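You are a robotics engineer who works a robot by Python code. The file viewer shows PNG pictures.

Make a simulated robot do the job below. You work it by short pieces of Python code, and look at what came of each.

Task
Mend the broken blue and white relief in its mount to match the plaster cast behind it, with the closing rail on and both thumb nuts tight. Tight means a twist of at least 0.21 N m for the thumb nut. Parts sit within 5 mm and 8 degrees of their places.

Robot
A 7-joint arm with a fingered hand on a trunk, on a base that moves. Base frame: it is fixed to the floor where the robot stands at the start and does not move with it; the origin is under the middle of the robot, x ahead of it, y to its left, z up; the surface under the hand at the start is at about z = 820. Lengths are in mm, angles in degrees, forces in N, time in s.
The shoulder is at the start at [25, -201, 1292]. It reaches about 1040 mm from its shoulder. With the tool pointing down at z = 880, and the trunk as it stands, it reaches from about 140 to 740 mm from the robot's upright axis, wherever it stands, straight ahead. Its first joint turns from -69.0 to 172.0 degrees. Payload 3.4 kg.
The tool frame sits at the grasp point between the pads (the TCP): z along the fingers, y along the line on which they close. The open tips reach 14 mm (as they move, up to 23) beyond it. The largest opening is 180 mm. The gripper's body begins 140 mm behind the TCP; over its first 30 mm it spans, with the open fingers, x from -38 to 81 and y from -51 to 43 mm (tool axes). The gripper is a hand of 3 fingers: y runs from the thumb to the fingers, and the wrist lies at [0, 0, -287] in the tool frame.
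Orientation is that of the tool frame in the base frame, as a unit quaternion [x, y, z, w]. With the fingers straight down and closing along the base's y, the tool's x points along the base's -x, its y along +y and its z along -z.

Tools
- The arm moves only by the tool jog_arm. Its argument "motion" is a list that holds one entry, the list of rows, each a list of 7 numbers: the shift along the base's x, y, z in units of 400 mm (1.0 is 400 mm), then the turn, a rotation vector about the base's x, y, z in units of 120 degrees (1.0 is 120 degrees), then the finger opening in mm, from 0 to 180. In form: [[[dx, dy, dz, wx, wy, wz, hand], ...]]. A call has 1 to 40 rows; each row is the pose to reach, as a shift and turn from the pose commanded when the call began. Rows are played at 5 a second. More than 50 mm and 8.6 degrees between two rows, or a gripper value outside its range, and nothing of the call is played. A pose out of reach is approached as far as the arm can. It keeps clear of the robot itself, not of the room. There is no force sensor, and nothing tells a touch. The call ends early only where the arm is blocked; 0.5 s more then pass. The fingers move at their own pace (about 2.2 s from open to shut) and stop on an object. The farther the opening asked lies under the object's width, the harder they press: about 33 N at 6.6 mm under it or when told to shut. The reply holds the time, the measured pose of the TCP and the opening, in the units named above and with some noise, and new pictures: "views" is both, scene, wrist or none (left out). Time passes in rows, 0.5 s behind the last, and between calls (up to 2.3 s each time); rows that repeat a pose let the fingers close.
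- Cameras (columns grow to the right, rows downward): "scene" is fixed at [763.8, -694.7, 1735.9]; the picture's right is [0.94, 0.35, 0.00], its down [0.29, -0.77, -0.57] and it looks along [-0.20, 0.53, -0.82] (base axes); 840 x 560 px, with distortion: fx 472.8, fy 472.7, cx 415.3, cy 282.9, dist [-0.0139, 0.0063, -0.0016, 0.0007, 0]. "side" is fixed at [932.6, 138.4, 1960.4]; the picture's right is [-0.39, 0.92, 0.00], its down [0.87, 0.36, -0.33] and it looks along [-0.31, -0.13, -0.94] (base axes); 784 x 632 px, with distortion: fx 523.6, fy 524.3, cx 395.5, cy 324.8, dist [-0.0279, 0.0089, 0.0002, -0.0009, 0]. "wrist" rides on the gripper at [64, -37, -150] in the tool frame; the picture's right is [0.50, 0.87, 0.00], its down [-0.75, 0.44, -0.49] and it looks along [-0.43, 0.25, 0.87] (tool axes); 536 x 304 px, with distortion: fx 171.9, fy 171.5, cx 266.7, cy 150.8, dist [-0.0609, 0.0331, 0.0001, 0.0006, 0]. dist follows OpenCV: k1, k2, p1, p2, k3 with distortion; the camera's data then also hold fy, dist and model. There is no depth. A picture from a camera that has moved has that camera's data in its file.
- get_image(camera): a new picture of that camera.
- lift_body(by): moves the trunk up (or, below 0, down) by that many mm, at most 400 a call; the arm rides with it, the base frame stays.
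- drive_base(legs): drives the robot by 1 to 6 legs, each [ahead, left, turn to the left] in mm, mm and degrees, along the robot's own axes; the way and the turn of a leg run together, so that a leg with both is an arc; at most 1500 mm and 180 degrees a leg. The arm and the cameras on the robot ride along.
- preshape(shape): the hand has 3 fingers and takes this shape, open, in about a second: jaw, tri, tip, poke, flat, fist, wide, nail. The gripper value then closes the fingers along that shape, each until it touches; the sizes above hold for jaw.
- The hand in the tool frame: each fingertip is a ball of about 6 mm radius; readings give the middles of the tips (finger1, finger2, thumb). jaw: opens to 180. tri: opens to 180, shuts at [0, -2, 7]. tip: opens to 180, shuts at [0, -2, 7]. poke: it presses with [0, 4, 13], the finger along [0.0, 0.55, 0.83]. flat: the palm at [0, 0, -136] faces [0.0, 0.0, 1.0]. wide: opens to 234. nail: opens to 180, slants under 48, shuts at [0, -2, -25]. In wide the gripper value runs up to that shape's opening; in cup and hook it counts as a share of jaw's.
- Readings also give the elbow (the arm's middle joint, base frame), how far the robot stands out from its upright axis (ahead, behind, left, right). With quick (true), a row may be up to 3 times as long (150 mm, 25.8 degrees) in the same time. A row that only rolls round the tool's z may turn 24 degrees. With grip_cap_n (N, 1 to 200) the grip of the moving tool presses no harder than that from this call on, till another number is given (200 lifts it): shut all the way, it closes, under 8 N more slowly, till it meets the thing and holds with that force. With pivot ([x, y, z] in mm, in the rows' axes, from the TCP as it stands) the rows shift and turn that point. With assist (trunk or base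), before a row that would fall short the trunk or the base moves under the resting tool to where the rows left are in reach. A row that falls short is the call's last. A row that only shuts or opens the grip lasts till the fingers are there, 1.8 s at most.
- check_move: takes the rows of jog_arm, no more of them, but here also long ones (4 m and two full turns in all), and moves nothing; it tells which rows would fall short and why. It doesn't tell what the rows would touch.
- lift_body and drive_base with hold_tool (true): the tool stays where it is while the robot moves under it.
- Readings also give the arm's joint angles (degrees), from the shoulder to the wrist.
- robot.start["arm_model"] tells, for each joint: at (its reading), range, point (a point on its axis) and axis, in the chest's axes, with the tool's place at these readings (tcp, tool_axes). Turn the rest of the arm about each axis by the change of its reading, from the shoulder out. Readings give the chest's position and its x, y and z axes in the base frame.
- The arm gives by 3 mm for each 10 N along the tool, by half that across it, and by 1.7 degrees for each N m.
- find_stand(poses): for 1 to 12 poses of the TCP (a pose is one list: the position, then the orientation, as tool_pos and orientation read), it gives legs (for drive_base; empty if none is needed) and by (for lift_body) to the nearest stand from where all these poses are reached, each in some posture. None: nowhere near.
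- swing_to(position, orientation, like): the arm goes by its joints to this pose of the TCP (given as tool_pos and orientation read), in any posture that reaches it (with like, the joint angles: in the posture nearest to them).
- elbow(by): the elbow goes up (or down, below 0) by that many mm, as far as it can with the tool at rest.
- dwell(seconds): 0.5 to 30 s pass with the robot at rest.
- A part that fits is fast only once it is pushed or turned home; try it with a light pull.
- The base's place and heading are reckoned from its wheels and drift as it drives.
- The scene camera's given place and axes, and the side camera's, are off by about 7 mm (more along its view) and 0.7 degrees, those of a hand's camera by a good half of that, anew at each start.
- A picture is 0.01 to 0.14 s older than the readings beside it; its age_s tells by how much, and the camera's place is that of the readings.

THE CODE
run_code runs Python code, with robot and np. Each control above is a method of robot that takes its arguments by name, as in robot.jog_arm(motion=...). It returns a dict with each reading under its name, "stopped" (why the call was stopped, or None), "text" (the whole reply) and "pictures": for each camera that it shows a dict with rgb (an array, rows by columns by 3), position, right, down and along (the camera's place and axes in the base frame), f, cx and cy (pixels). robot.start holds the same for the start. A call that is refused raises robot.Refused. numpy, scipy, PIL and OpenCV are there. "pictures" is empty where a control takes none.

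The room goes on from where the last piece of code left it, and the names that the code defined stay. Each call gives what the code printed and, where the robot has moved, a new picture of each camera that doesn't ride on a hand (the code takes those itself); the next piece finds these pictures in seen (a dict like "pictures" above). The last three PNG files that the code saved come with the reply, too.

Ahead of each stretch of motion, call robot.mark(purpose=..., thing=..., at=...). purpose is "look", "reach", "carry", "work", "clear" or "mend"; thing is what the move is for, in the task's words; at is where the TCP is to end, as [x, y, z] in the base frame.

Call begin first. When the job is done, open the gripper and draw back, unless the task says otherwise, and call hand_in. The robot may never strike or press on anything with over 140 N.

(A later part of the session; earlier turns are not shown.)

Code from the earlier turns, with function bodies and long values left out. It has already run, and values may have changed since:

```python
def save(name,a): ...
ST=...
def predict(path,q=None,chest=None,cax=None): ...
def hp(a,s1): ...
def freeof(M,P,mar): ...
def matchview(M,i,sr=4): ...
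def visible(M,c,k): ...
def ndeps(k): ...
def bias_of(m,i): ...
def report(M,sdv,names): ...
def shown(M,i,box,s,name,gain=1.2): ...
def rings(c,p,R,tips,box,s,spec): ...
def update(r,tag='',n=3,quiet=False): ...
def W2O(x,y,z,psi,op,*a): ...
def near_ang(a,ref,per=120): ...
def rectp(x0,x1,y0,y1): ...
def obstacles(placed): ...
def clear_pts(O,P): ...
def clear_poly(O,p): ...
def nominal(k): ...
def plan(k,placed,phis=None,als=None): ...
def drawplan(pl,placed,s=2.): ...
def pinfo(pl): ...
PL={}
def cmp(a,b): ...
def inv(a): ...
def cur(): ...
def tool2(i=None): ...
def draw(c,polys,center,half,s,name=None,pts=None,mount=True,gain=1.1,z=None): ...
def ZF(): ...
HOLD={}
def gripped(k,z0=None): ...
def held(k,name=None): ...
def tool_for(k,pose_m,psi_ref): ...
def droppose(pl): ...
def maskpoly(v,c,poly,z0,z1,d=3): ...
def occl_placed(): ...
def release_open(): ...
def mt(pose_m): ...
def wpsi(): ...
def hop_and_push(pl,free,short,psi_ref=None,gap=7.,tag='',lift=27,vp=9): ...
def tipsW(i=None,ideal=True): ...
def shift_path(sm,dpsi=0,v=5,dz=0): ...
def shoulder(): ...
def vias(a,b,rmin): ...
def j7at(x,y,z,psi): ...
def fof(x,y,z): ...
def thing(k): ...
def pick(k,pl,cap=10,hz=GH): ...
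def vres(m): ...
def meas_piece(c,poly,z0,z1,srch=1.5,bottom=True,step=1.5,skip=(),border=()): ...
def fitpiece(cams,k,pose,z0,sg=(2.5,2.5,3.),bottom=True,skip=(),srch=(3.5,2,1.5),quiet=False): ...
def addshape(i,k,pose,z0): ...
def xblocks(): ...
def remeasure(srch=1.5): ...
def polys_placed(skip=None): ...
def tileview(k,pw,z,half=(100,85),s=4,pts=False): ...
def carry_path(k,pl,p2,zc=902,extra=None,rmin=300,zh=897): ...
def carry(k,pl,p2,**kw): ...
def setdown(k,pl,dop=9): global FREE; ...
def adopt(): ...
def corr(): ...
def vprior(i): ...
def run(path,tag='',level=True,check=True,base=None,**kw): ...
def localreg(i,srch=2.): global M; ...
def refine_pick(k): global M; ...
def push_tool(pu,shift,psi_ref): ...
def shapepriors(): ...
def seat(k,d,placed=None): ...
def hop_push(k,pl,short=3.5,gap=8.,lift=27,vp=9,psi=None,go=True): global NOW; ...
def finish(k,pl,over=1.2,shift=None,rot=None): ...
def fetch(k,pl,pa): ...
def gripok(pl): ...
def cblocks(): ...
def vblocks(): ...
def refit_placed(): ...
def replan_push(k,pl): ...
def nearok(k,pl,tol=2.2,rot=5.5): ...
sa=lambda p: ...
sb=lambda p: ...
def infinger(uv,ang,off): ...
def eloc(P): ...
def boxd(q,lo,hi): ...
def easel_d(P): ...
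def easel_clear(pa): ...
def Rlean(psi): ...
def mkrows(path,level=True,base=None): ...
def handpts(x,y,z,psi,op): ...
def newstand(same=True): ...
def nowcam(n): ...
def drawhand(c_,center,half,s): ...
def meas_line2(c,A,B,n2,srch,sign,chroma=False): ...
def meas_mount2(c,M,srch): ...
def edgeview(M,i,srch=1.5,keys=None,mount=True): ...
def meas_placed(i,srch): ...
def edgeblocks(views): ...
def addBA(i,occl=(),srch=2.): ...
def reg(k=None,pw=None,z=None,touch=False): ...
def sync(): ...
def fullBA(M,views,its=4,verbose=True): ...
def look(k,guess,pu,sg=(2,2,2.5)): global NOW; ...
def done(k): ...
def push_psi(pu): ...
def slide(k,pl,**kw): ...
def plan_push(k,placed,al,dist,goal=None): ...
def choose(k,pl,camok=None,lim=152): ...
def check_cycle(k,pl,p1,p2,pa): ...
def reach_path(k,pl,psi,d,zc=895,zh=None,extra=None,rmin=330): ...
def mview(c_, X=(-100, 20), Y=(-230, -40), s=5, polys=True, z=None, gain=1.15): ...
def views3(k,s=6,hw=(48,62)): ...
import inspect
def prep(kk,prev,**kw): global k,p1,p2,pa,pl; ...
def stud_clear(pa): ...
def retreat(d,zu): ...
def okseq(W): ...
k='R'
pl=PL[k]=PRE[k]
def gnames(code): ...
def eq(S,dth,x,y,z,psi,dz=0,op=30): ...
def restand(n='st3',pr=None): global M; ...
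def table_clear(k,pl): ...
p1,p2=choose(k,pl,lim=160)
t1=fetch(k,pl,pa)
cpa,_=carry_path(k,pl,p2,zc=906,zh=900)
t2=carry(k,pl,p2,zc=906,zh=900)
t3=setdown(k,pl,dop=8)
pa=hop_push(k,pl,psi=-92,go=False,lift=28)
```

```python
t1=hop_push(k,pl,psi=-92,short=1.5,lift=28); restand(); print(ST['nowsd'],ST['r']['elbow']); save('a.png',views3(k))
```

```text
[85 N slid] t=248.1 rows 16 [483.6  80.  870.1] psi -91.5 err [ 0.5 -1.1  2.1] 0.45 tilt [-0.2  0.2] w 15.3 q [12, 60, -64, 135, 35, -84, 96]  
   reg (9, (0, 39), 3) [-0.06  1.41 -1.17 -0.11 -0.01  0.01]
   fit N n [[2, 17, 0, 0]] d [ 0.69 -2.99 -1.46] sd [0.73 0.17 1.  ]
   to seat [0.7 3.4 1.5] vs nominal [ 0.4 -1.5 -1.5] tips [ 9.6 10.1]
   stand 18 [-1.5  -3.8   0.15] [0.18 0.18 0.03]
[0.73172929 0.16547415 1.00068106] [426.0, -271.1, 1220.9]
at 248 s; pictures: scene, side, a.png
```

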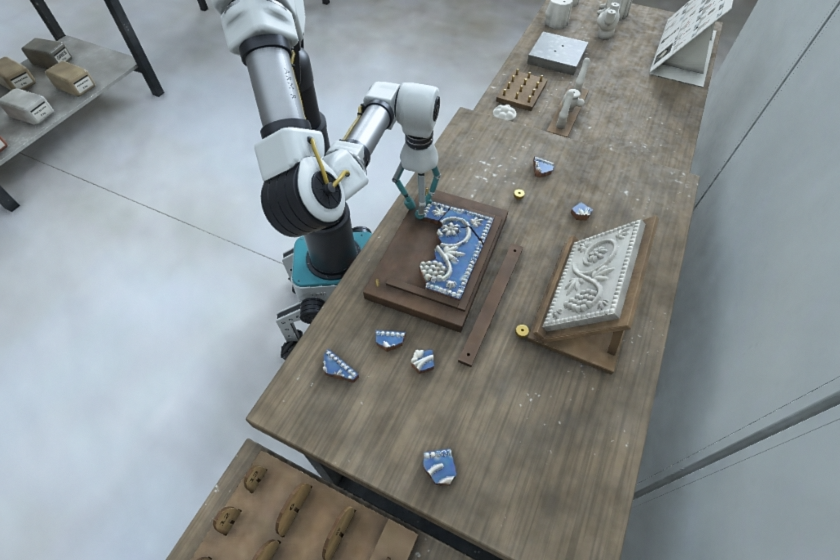

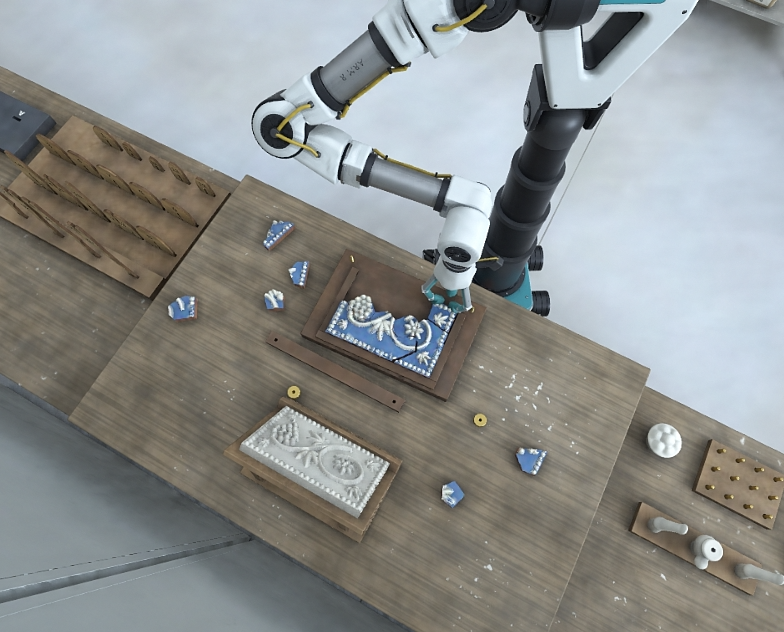

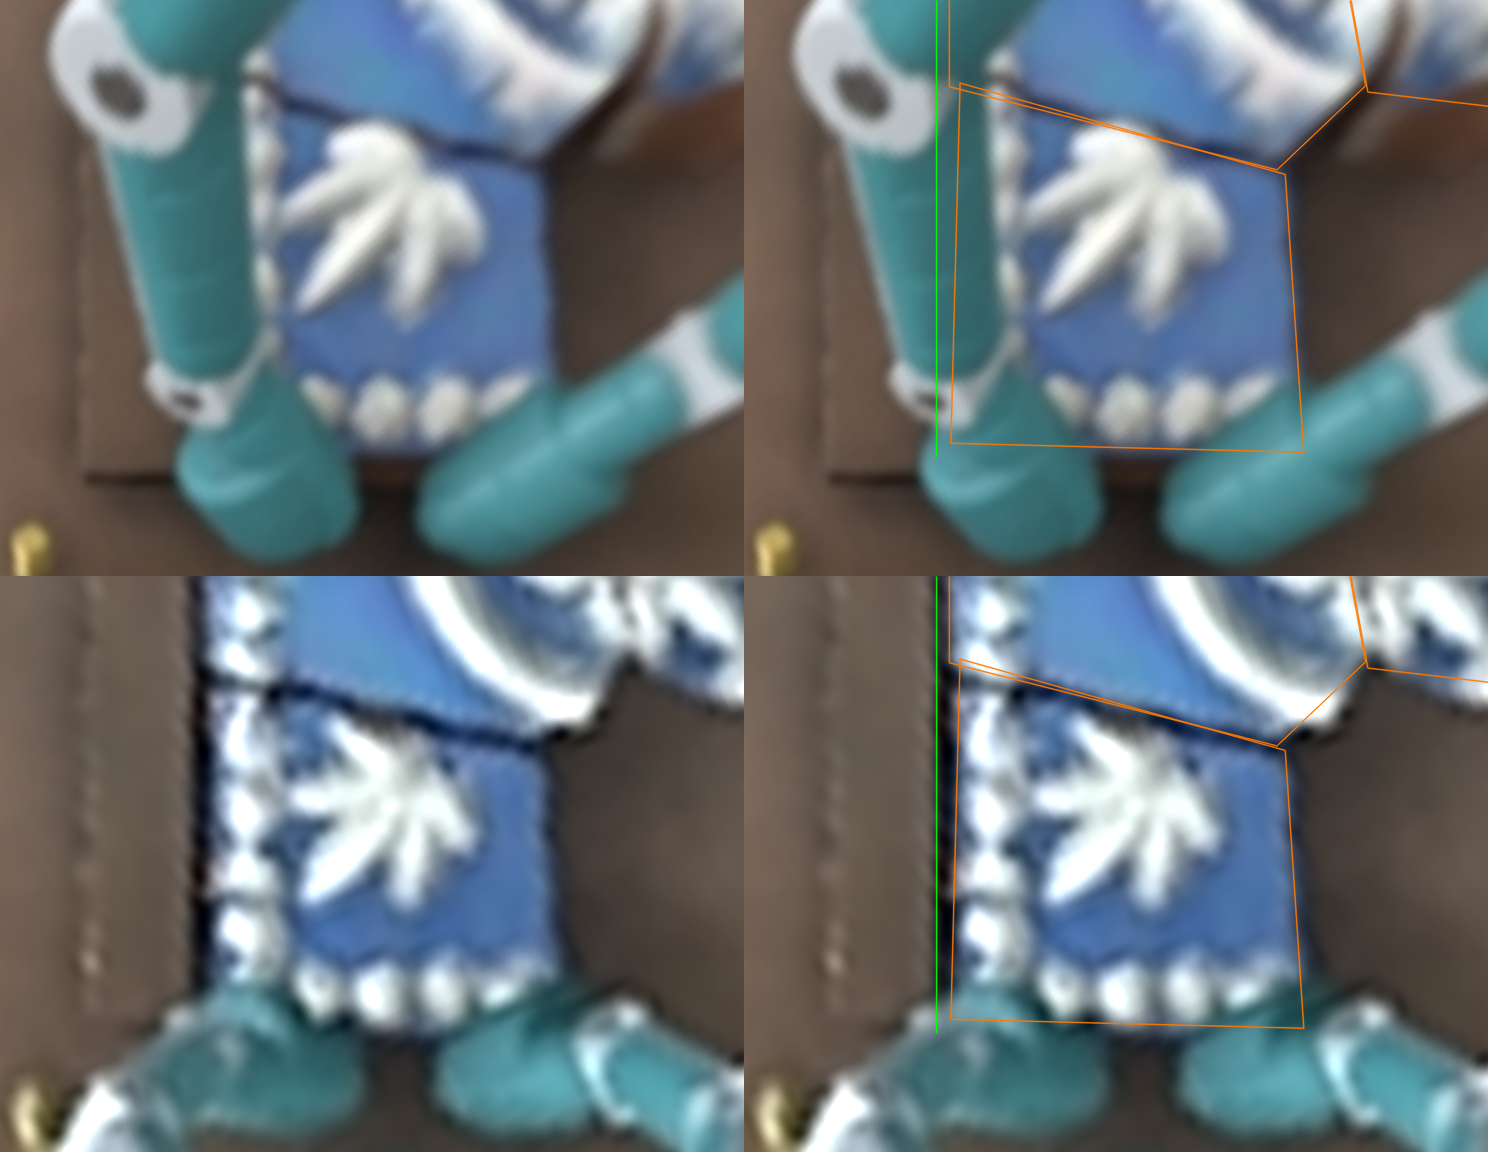

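```python
im=finish(k,pl,shift=(3.0,1.8),rot=0); print(ST['nowsd']); save('a.png',views3(k))
```

```text
[86 N home] t=249.2 rows 2 [485.4  83.  869.7] psi -91.4 err [-1.2 -0.   0.8] -0.01 tilt [-0.2  0.3] w 17.1 q [13, 59, -64, 135, 35, -84, 96]  
   reg (9, (0, 38), 4) [ 0.77 -0.28 -1.19 -0.15  0.   -0.  ]
   fit N n [[0, 16, 0, 0]] d [ 0.17 -2.79 -0.09] sd [1.   0.18 0.85]
   to seat [-0.3  2.8  0.1] vs nominal [ 1.3 -1.  -0.1] tips [8.  9.2]
[0.99826015 0.1786636  0.85077911]
at 249 s; pictures: scene, side, a.png
```

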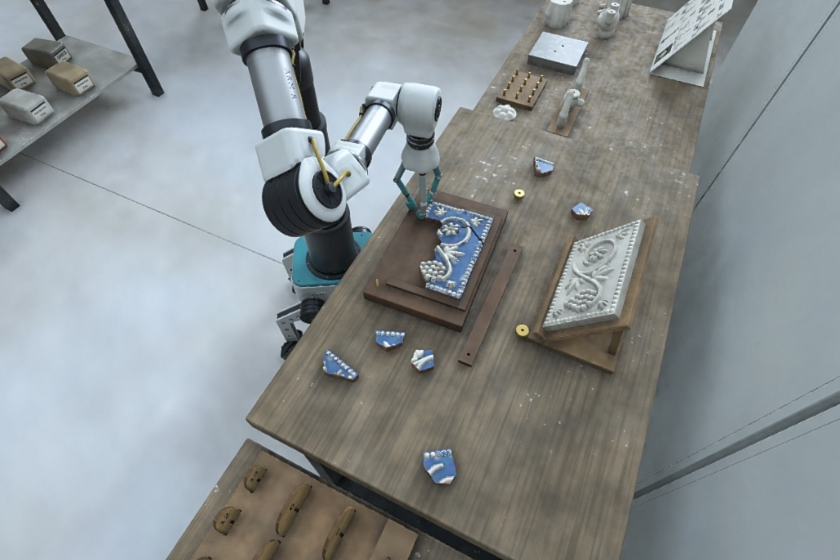

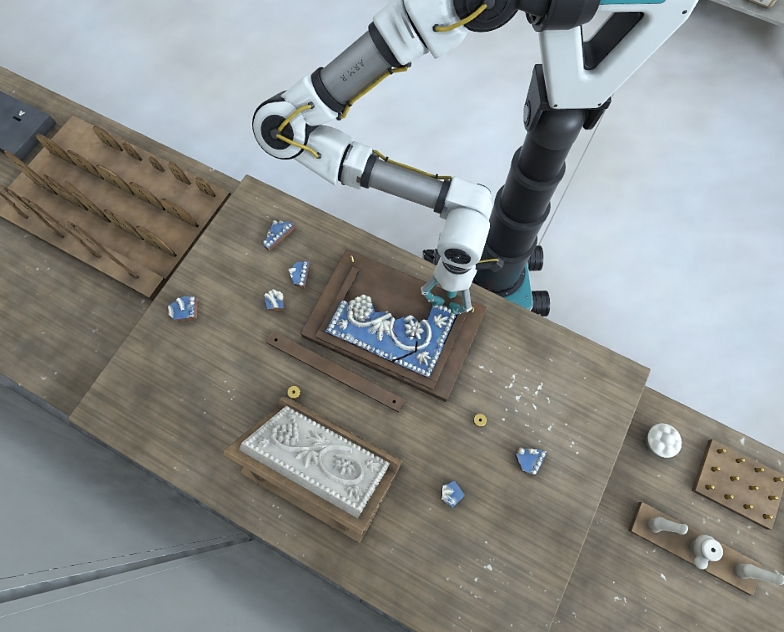

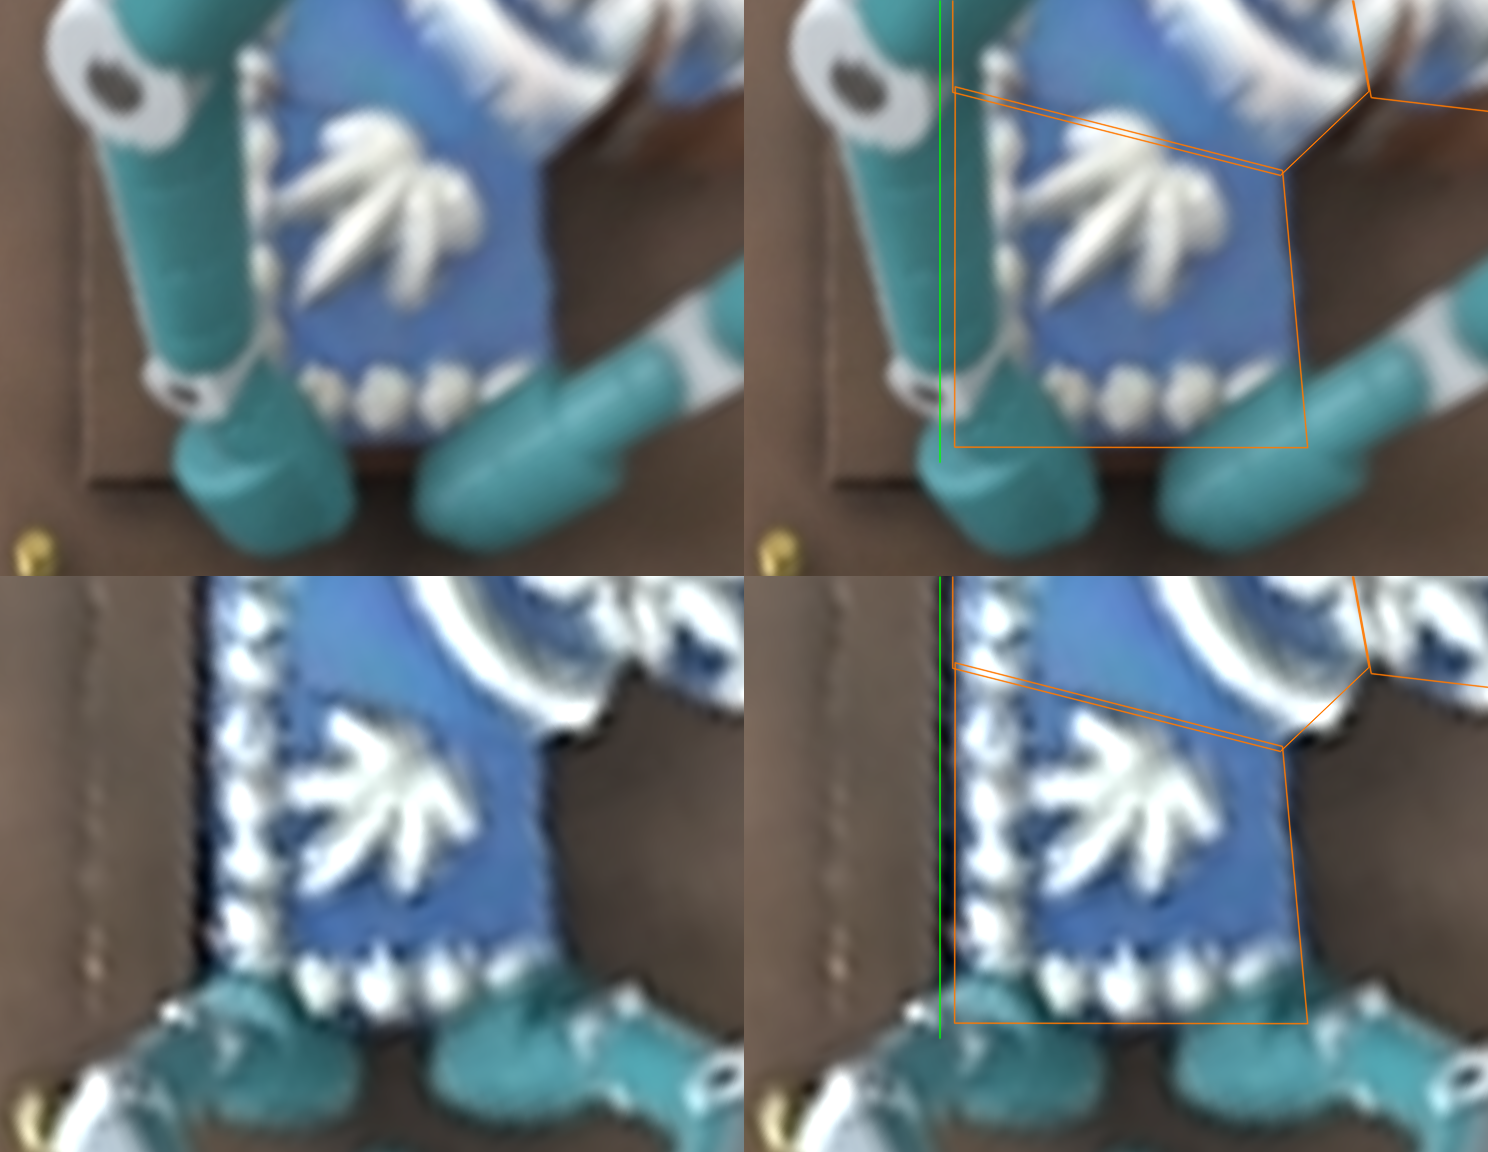

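```python
NOW=nominal(k)+np.array([0.9,-0.9,0.]); done(k)
prep('G','N'); print(stud_clear(pa),table_clear(k,pl)); print(predict(pa)[::3].round()); print(pa.round())
```

```text
G al 38 dist 31 grip phi 117 r 36.8 ang 22 cv 8.7 push r 18.7 phi -148 [ 41. -38.] [-15.  15.] cl 11.8
cone (np.float64(5.288347215718332), np.float64(83.31326039074024), ['R', 'C', 'N'])
   psi options [(28.1, -95.7, -34.8, -11, 36), (29.9, 24.3, 85.2, -131, -84), (31.6, -215.7, -154.8, 109, 156)] ik 0.1 0.2
   cycle of 17 : every row is in reach
20 easel 99 push psi -180.0042992341164 angs [ 22. -22.   4.]
29.999211916347406 99
[[ 13.  59. -64. 135.  35. -83.  96.   0.]
 [ 12.  67. -61. 139.  39. -80.  95.   0.]
 [  7.  85. -58. 134.  47. -60.  86.   0.]
 [  6.  95. -58. 123.  61. -45.  70.   0.]
 [  6.  97. -57. 107.  81. -39.  46.   0.]
 [  9.  92. -54.  82. 100. -46.  18.   0.]
 [ 17.  78. -49.  52. 101. -59.  -3.   0.]]
[[ 483.   82.  870.  -91.   16.]
 [ 481.   82.  877.  -91.   16.]
 [ 480.   79.  893.  -91.   16.]
 [ 494.   47.  898.  -92.   20.]
 [ 510.   10.  898.  -92.   25.]
 [ 526.  -27.  898.  -92.   30.]
 [ 543.  -63.  898.  -93.   34.]
 [ 559. -100.  898.  -93.   39.]
 [ 576. -137.  898.  -93.   44.]
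 [ 592. -173.  897.  -93.   48.]
 [ 608. -210.  897.  -94.   53.]
 [ 625. -247.  897.  -94.   58.]
 [ 641. -283.  897.  -94.   62.]
 [ 657. -320.  897.  -95.   67.]
 [ 674. -357.  897.  -95.   72.]
 [ 690. -393.  895.  -95.   75.]
 [ 706. -430.  888.  -95.   75.]
 [ 717. -457.  883.  -96.   75.]
 [ 724. -474.  880.  -96.   75.]
 [ 728. -481.  878.  -96.   75.]]
at 249 s; pictures: scene, side, b.png
```

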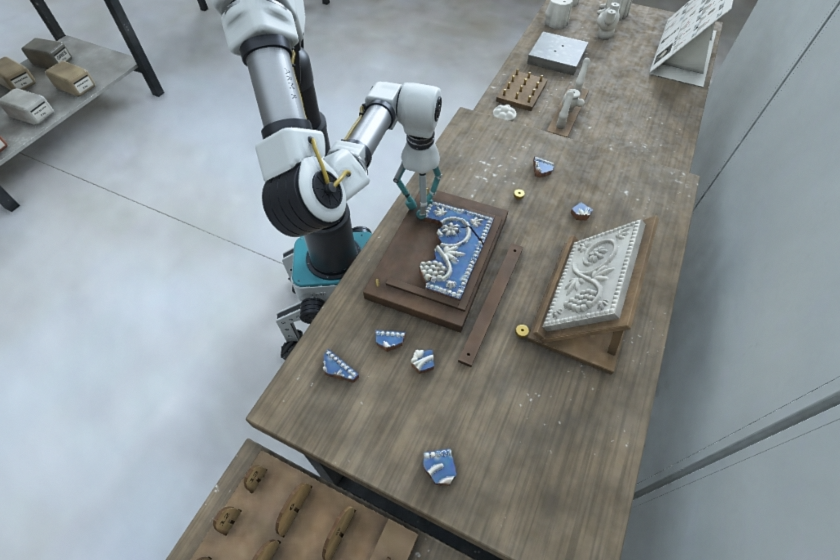

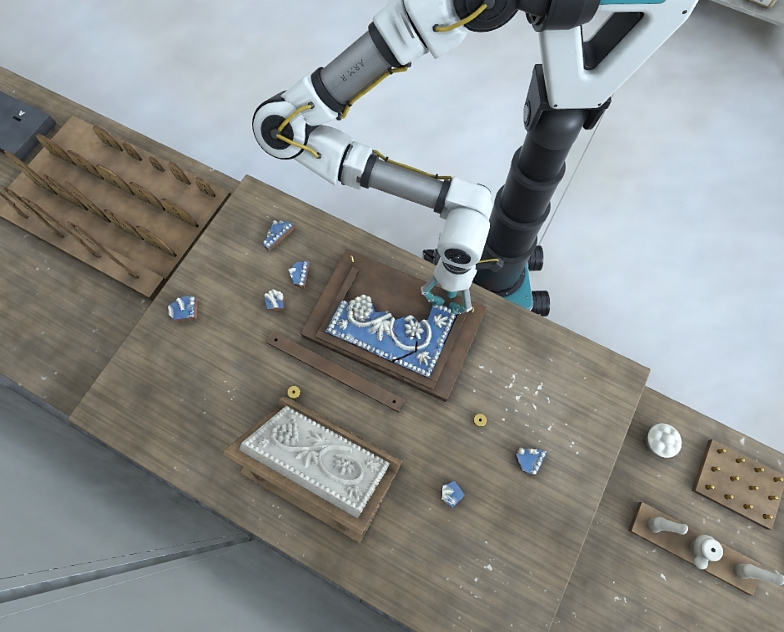

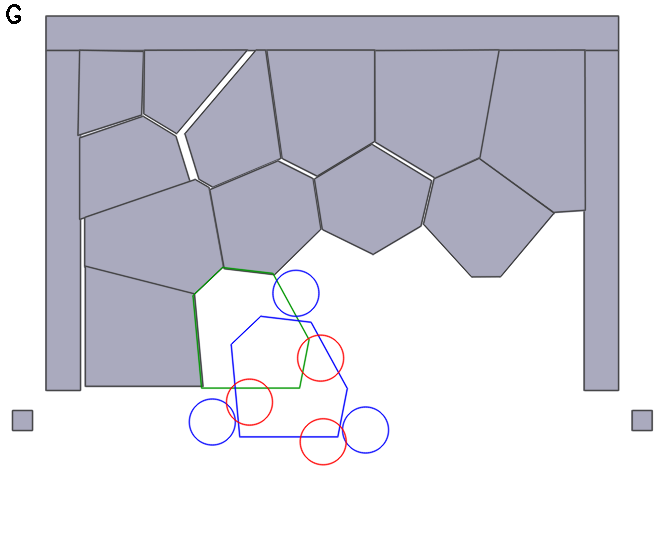

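```python
pa=reach_path(k,pl,p1,PL['N']['pu']['d'],zc=898)
t1=fetch(k,pl,pa); restand(); print(gripok(pl)); save('a.png',t1)
if gripok(pl):
    print(stud_clear(carry_path(k,pl,p2,zc=905,zh=900)[0]))
    t2=carry(k,pl,p2,zc=905,zh=900); t3=setdown(k,pl); restand(); save('b.png',np.hstack([t2,t3])); print(ST['r']['elbow'])
```

```text
[87 over G] t=254.4 rows 20 [ 726.9 -481.   879.2] psi -95.9 err [-0.7 -0.   0.7] -0.05 tilt [-0.2  0.1] w 73.7 q [15, 80, -47, 54, 101, -58, -3]  
   pick view (6, (35, 0), 0) v [ 0.6  -0.39 -0.68 -0.1   0.01 -0.09] shard moved [ 0.11 -0.03  0.1 ] sd [0.08 0.08 0.29]
[88 G gripped] t=257.9 rows 8 [ 727.8 -480.4  839.3] psi -95.9 err [0.1 0.7 2.8] -0.22 tilt [-0.1 -0. ] w 57.7 q [18, 72, -46, 44, 97, -59, -7]  
   fit G n [[4, 9, 0, 3, 15, 45]] d [0.05 0.65 0.67] sd [0.11 0.1  0.42]
   r pred 36.8, tips [34.3 33.9 33.8] dz 17.7
   stand 20 [-1.48 -3.83  0.14] [0.17 0.17 0.03]
True
52.69416605280501
[89 G over mount] t=262.8 rows 18 [499.5   7.5 899.2] psi -35.7 err [-0.9 -1.9 -0.8] 0.08 tilt [-0.1  0.4] w 57.7 q [7, 74, -58, 140, 40, -74, 37]  
Traceback (most recent call last):
  File "code35", line 8, in addBA
    v['mask']=m; n=matchview(M,i); e=edgeview(M,i,srch,keys=[k for k in KEYS if k not in v.get('gone',())])
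                                     ~~~~~~~~^^^^^^^^^^^^^^^^^^^^^^^^^^^^^^^^^^^^^^^^^^^^^^^^^^^^^^^^^^^^^^
  File "code59", line 34, in edgeview
    _ev(M,i,srch,keys,False); c=getcam(M,i); EDG[i]['m']=meas_mount2(c,M,srch); return sum(len(m) for m in EDG[i]['p'].values()),sum(len(m) for m in EDG[i]['m'].values())
    ~~~^^^^^^^^^^^^^^^^^^^^^
  File "code42", line 33, in edgeview
    m=meas_piece(c,*ppoly(M,k),srch=srch,step=1.5 if isinstance(i,str) else 2.5,border=BORD[k])
  File "code42", line 23, in meas_piece
    q=q[-1]; s1=s[q]+.25*(y[q]-lev)/(y[q]-y[q+1]); ob=np.interp(s1+2.7,s,y); lev=(ob+ref)/2; q=np.nonzero(y>lev)[0][-1]
                                                                                               ~~~~~~~~~~~~~~~~~~~~^^^^
IndexError: index -1 is out of bounds for axis 0 with size 0
at 263 s; pictures: scene, side, a.png
```

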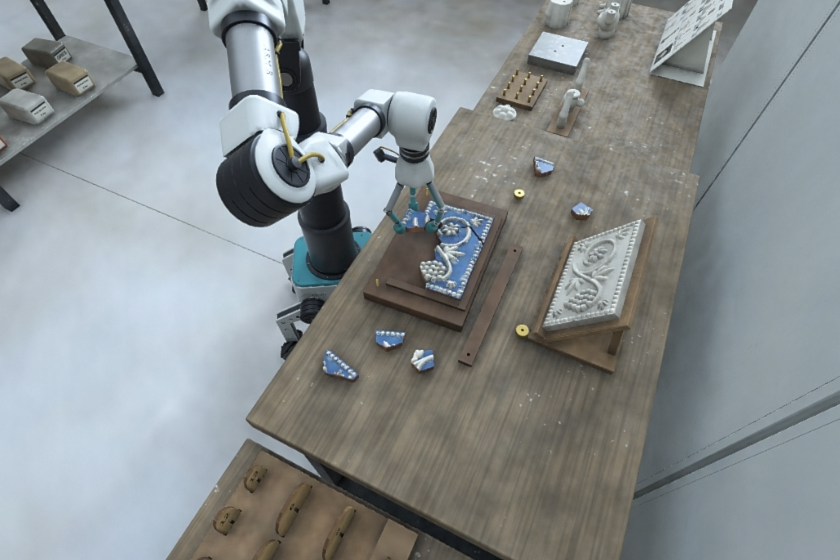

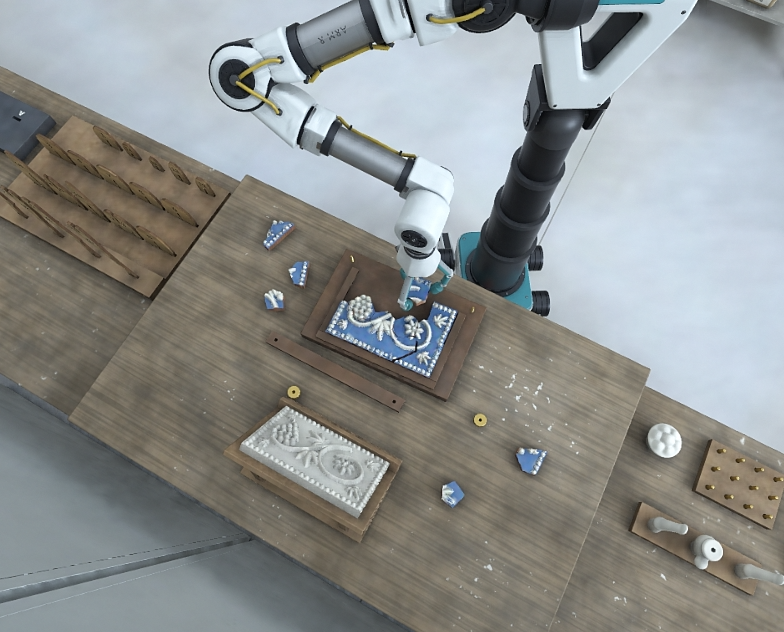

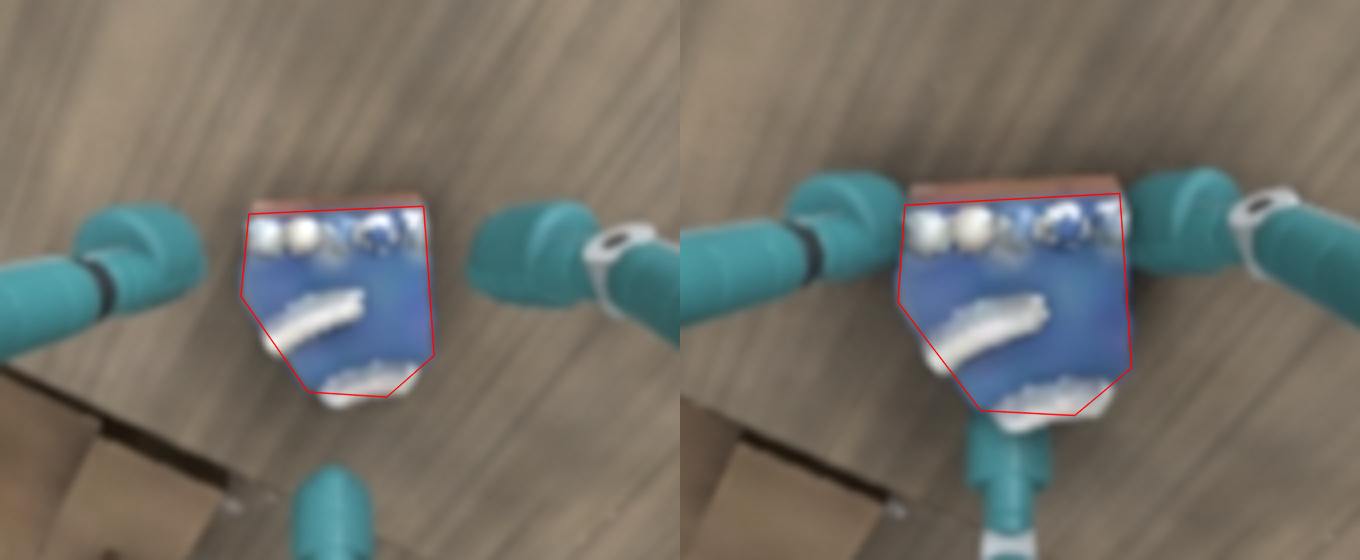

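```python
src=inspect.getsource(meas_piece); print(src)
src2=src.replace("lev=(ob+ref)/2; q=np.nonzero(y>lev)[0][-1]","lev=(ob+ref)/2; q=(np.nonzero(y>lev)[0][-1] if (y>lev).any() else q)")
exec(src2,globals())
t,z=tool2(); reg(k,cmp(t,HOLD['rel']),z-HOLD['dz']); p,z=held(k); save('b.png',tileview(k,p,z)); print(tool2(),tool_for(k,droppose(pl),wpsi()))
```

```text
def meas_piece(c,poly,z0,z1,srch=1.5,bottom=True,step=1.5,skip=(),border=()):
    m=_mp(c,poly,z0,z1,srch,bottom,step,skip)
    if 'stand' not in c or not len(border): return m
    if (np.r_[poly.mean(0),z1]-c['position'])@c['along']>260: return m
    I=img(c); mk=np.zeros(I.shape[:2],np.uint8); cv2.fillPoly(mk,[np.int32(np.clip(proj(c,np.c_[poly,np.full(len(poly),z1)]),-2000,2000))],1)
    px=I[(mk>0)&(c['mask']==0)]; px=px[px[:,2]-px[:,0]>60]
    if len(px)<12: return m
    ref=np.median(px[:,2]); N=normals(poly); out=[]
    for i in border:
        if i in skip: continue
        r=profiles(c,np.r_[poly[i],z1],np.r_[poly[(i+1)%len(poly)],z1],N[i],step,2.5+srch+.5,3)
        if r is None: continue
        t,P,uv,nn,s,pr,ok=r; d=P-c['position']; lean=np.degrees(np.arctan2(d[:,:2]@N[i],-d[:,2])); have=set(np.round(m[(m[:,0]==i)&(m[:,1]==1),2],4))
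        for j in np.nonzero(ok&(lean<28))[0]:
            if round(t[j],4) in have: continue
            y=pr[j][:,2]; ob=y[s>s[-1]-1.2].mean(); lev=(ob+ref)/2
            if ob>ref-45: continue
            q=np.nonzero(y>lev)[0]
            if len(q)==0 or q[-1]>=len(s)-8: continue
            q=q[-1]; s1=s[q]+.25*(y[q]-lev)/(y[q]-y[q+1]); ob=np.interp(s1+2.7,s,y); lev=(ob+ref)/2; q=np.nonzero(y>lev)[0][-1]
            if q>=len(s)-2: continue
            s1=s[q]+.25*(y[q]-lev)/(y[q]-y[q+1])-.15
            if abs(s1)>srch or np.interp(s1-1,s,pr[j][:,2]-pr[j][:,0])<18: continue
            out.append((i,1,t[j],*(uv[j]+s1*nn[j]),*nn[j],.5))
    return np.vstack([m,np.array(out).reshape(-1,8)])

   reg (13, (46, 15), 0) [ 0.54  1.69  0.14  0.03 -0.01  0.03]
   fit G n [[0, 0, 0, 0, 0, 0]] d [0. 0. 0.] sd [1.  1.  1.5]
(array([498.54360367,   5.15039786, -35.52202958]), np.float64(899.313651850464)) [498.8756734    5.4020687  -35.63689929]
at 263 s; pictures: b.png
```

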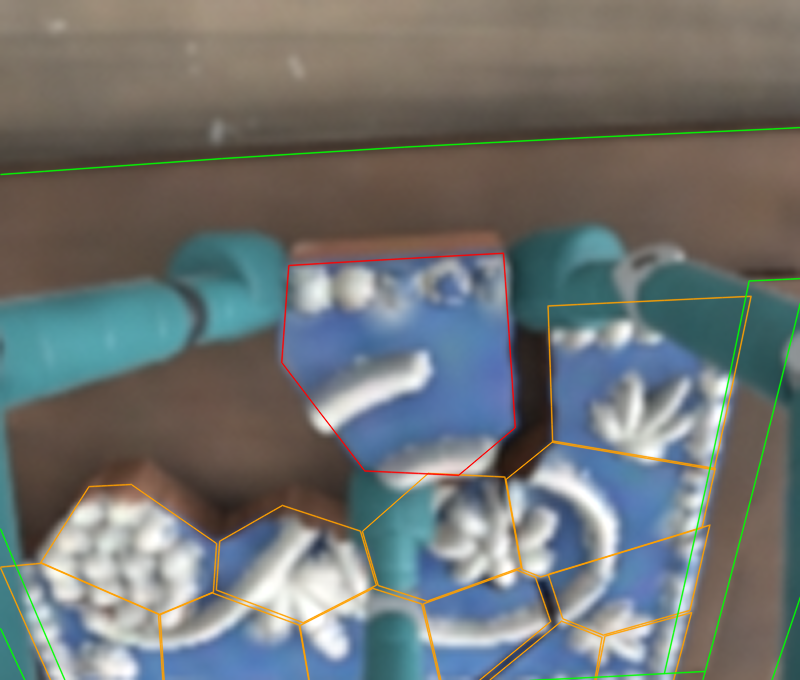

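```python
t3=setdown(k,pl); restand(); save('b.png',t3)
print(seat(k,pl['pu']['d'])-nominal(k)); replan_push(k,pl); print(seat(k,pl['pu']['d'])-nominal(k),wpsi(),push_psi(pl['pu']),ST['q'][6])
```

```text
[90 G set down] t=265.1 rows 7 [500.3   8.7 866.7] psi -35.5 err [-0.1 -0.7  0.9] 0.24 tilt [ 0.  -0.1] w 66.8 q [6, 71, -60, 135, 36, -73, 36]  
   reg (9, (0, 86), 22) [-0.37  0.42 -1.59  0.12  0.05 -0.18]
   fit G n [[6, 10, 0, 3, 18, 41]] d [-0.9  -0.12 -0.13] sd [0.11 0.11 0.43]
   free-drop [-0.9 -0.5  0.1]
   stand 22 [-1.49 -3.79  0.14] [0.16 0.17 0.02]
[-0.6374038  -0.87173607  0.        ]
G al 37 dist 31 grip phi 117 r 36.8 ang 22 cv 8.7 push r 18.7 phi -149 [ 42. -37.] [-15.  15.] cl 11.3
[-0.6374038  -0.87173607  0.        ] -35.57132502591453 -61.21529218061494 36.4
at 265 s; pictures: scene, side, b.png
```

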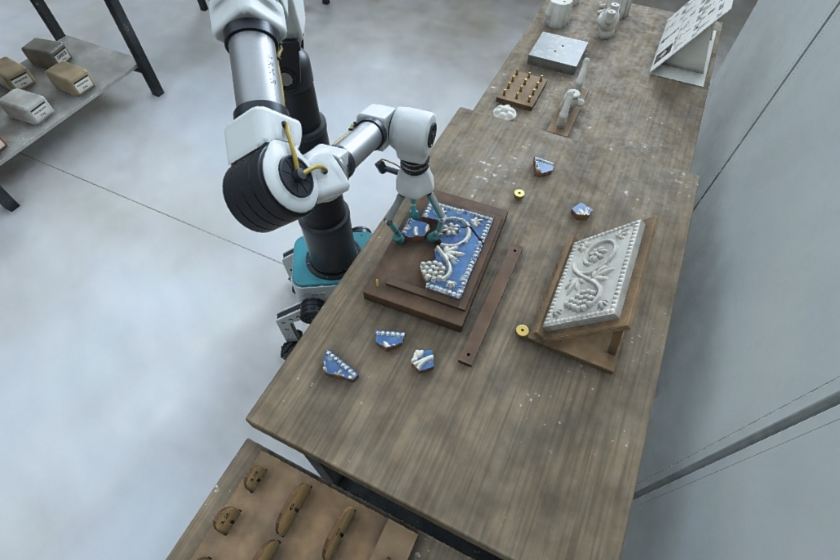

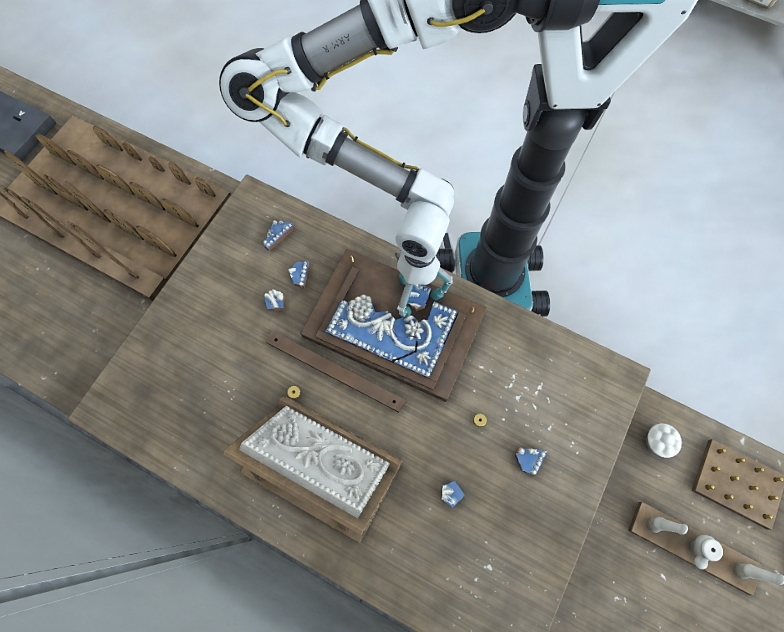

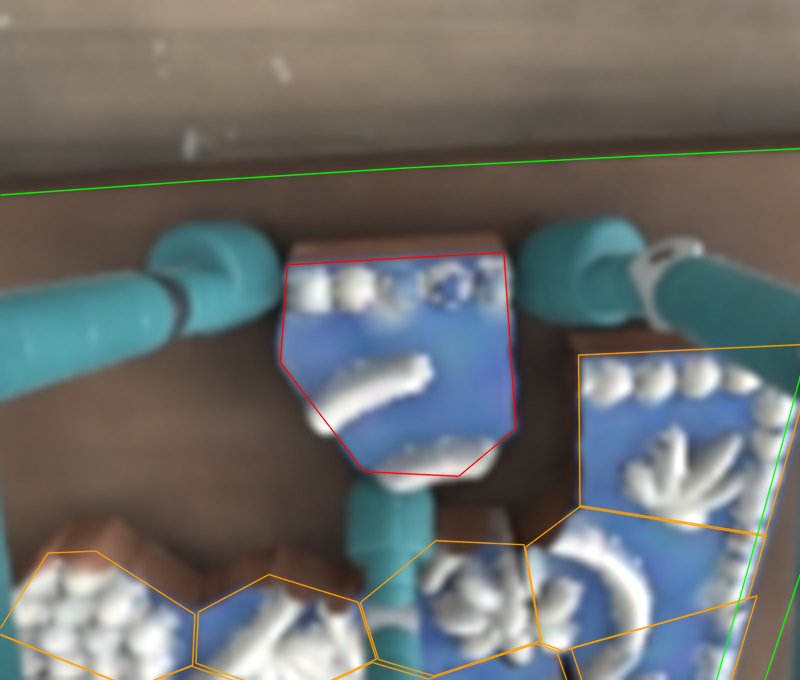

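```python
t1=hop_push(k,pl,psi=-61,short=0.5,lift=29); restand(); print(ST['nowsd'],ST['r']['elbow']); save('a.png',views3(k))
```

```text
[91 G slid] t=268.3 rows 14 [489.3   5.7 868.5] psi -61.2 err [ 0.2 -0.3  0.5] 0.11 tilt [ 0.1 -0.1] w 26.1 q [2, 71, -57, 137, 35, -74, 62]  
   reg (10, (0, 74), 43) [-1.2   0.55  0.65 -0.21 -0.1  -0.14]
   fit G n [[0, 5, 0, 0, 0, 8]] d [-1.6  -2.5  -3.19] sd [0.74 0.8  1.9 ]
   to seat [1.9 2.9 3.2] vs nominal [-2.6 -3.7 -3.2] tips [3.8 6.6]
   stand 23 [-1.55 -3.77  0.13] [0.16 0.16 0.02]
[0.74040112 0.80316124 1.90426497] [404.5, -322.7, 1283.8]
at 268 s; pictures: scene, side, a.png
```

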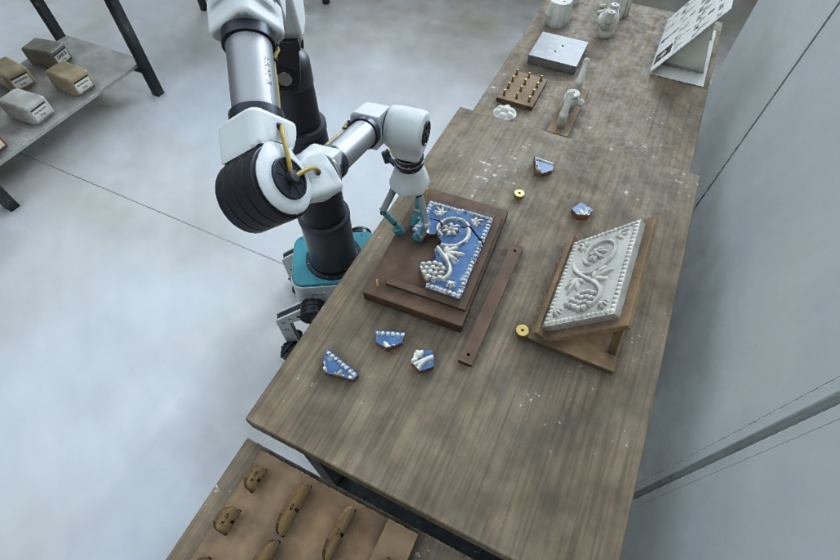

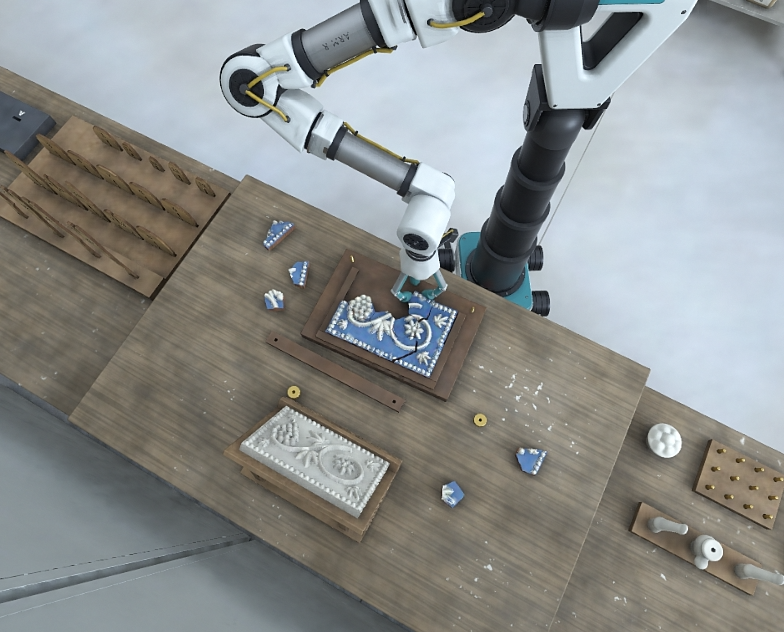

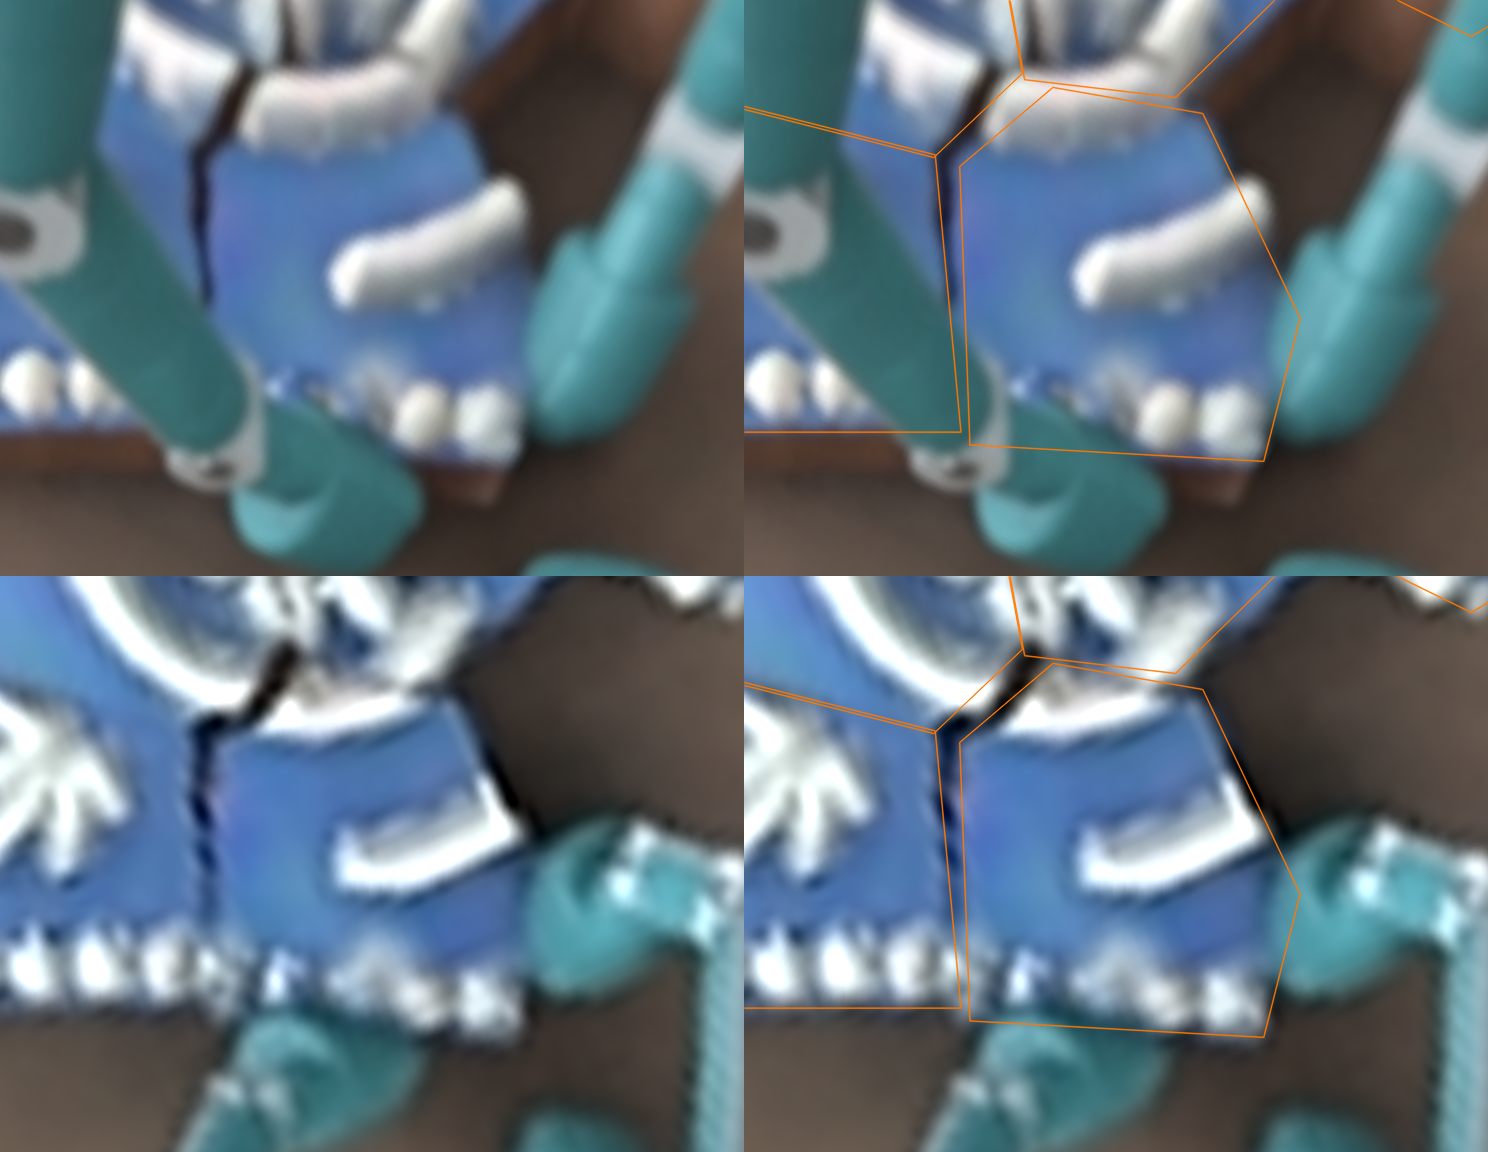

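```python
NOW=nominal(k)+np.array([-2.6,-3.2,-4.]); im=finish(k,pl,shift=(3.2,3.2),rot=4.5); print(ST['nowsd']); save('a.png',views3(k))
```

```text
[92 G home] t=269.3 rows 3 [493.3   7.  868. ] psi -57.1 err [ 0.1  0.3 -1.1] -0.26 tilt [-0.1  0. ] w 26.4 q [3, 71, -57, 136, 36, -73, 58]  
   reg (8, (0, 76), 39) [-0.09 -0.29  0.28 -0.02 -0.04 -0.12]
   fit G n [[0, 5, 0, 0, 0, 8]] d [0.57 0.25 0.36] sd [0.45 0.5  1.01]
   to seat [-0.6 -0.3 -0.4] vs nominal [-0.1 -0.6  0.4] tips [3.8 6.6]
[0.4454139  0.49571233 1.01323008]
at 269 s; pictures: scene, side, a.png
```

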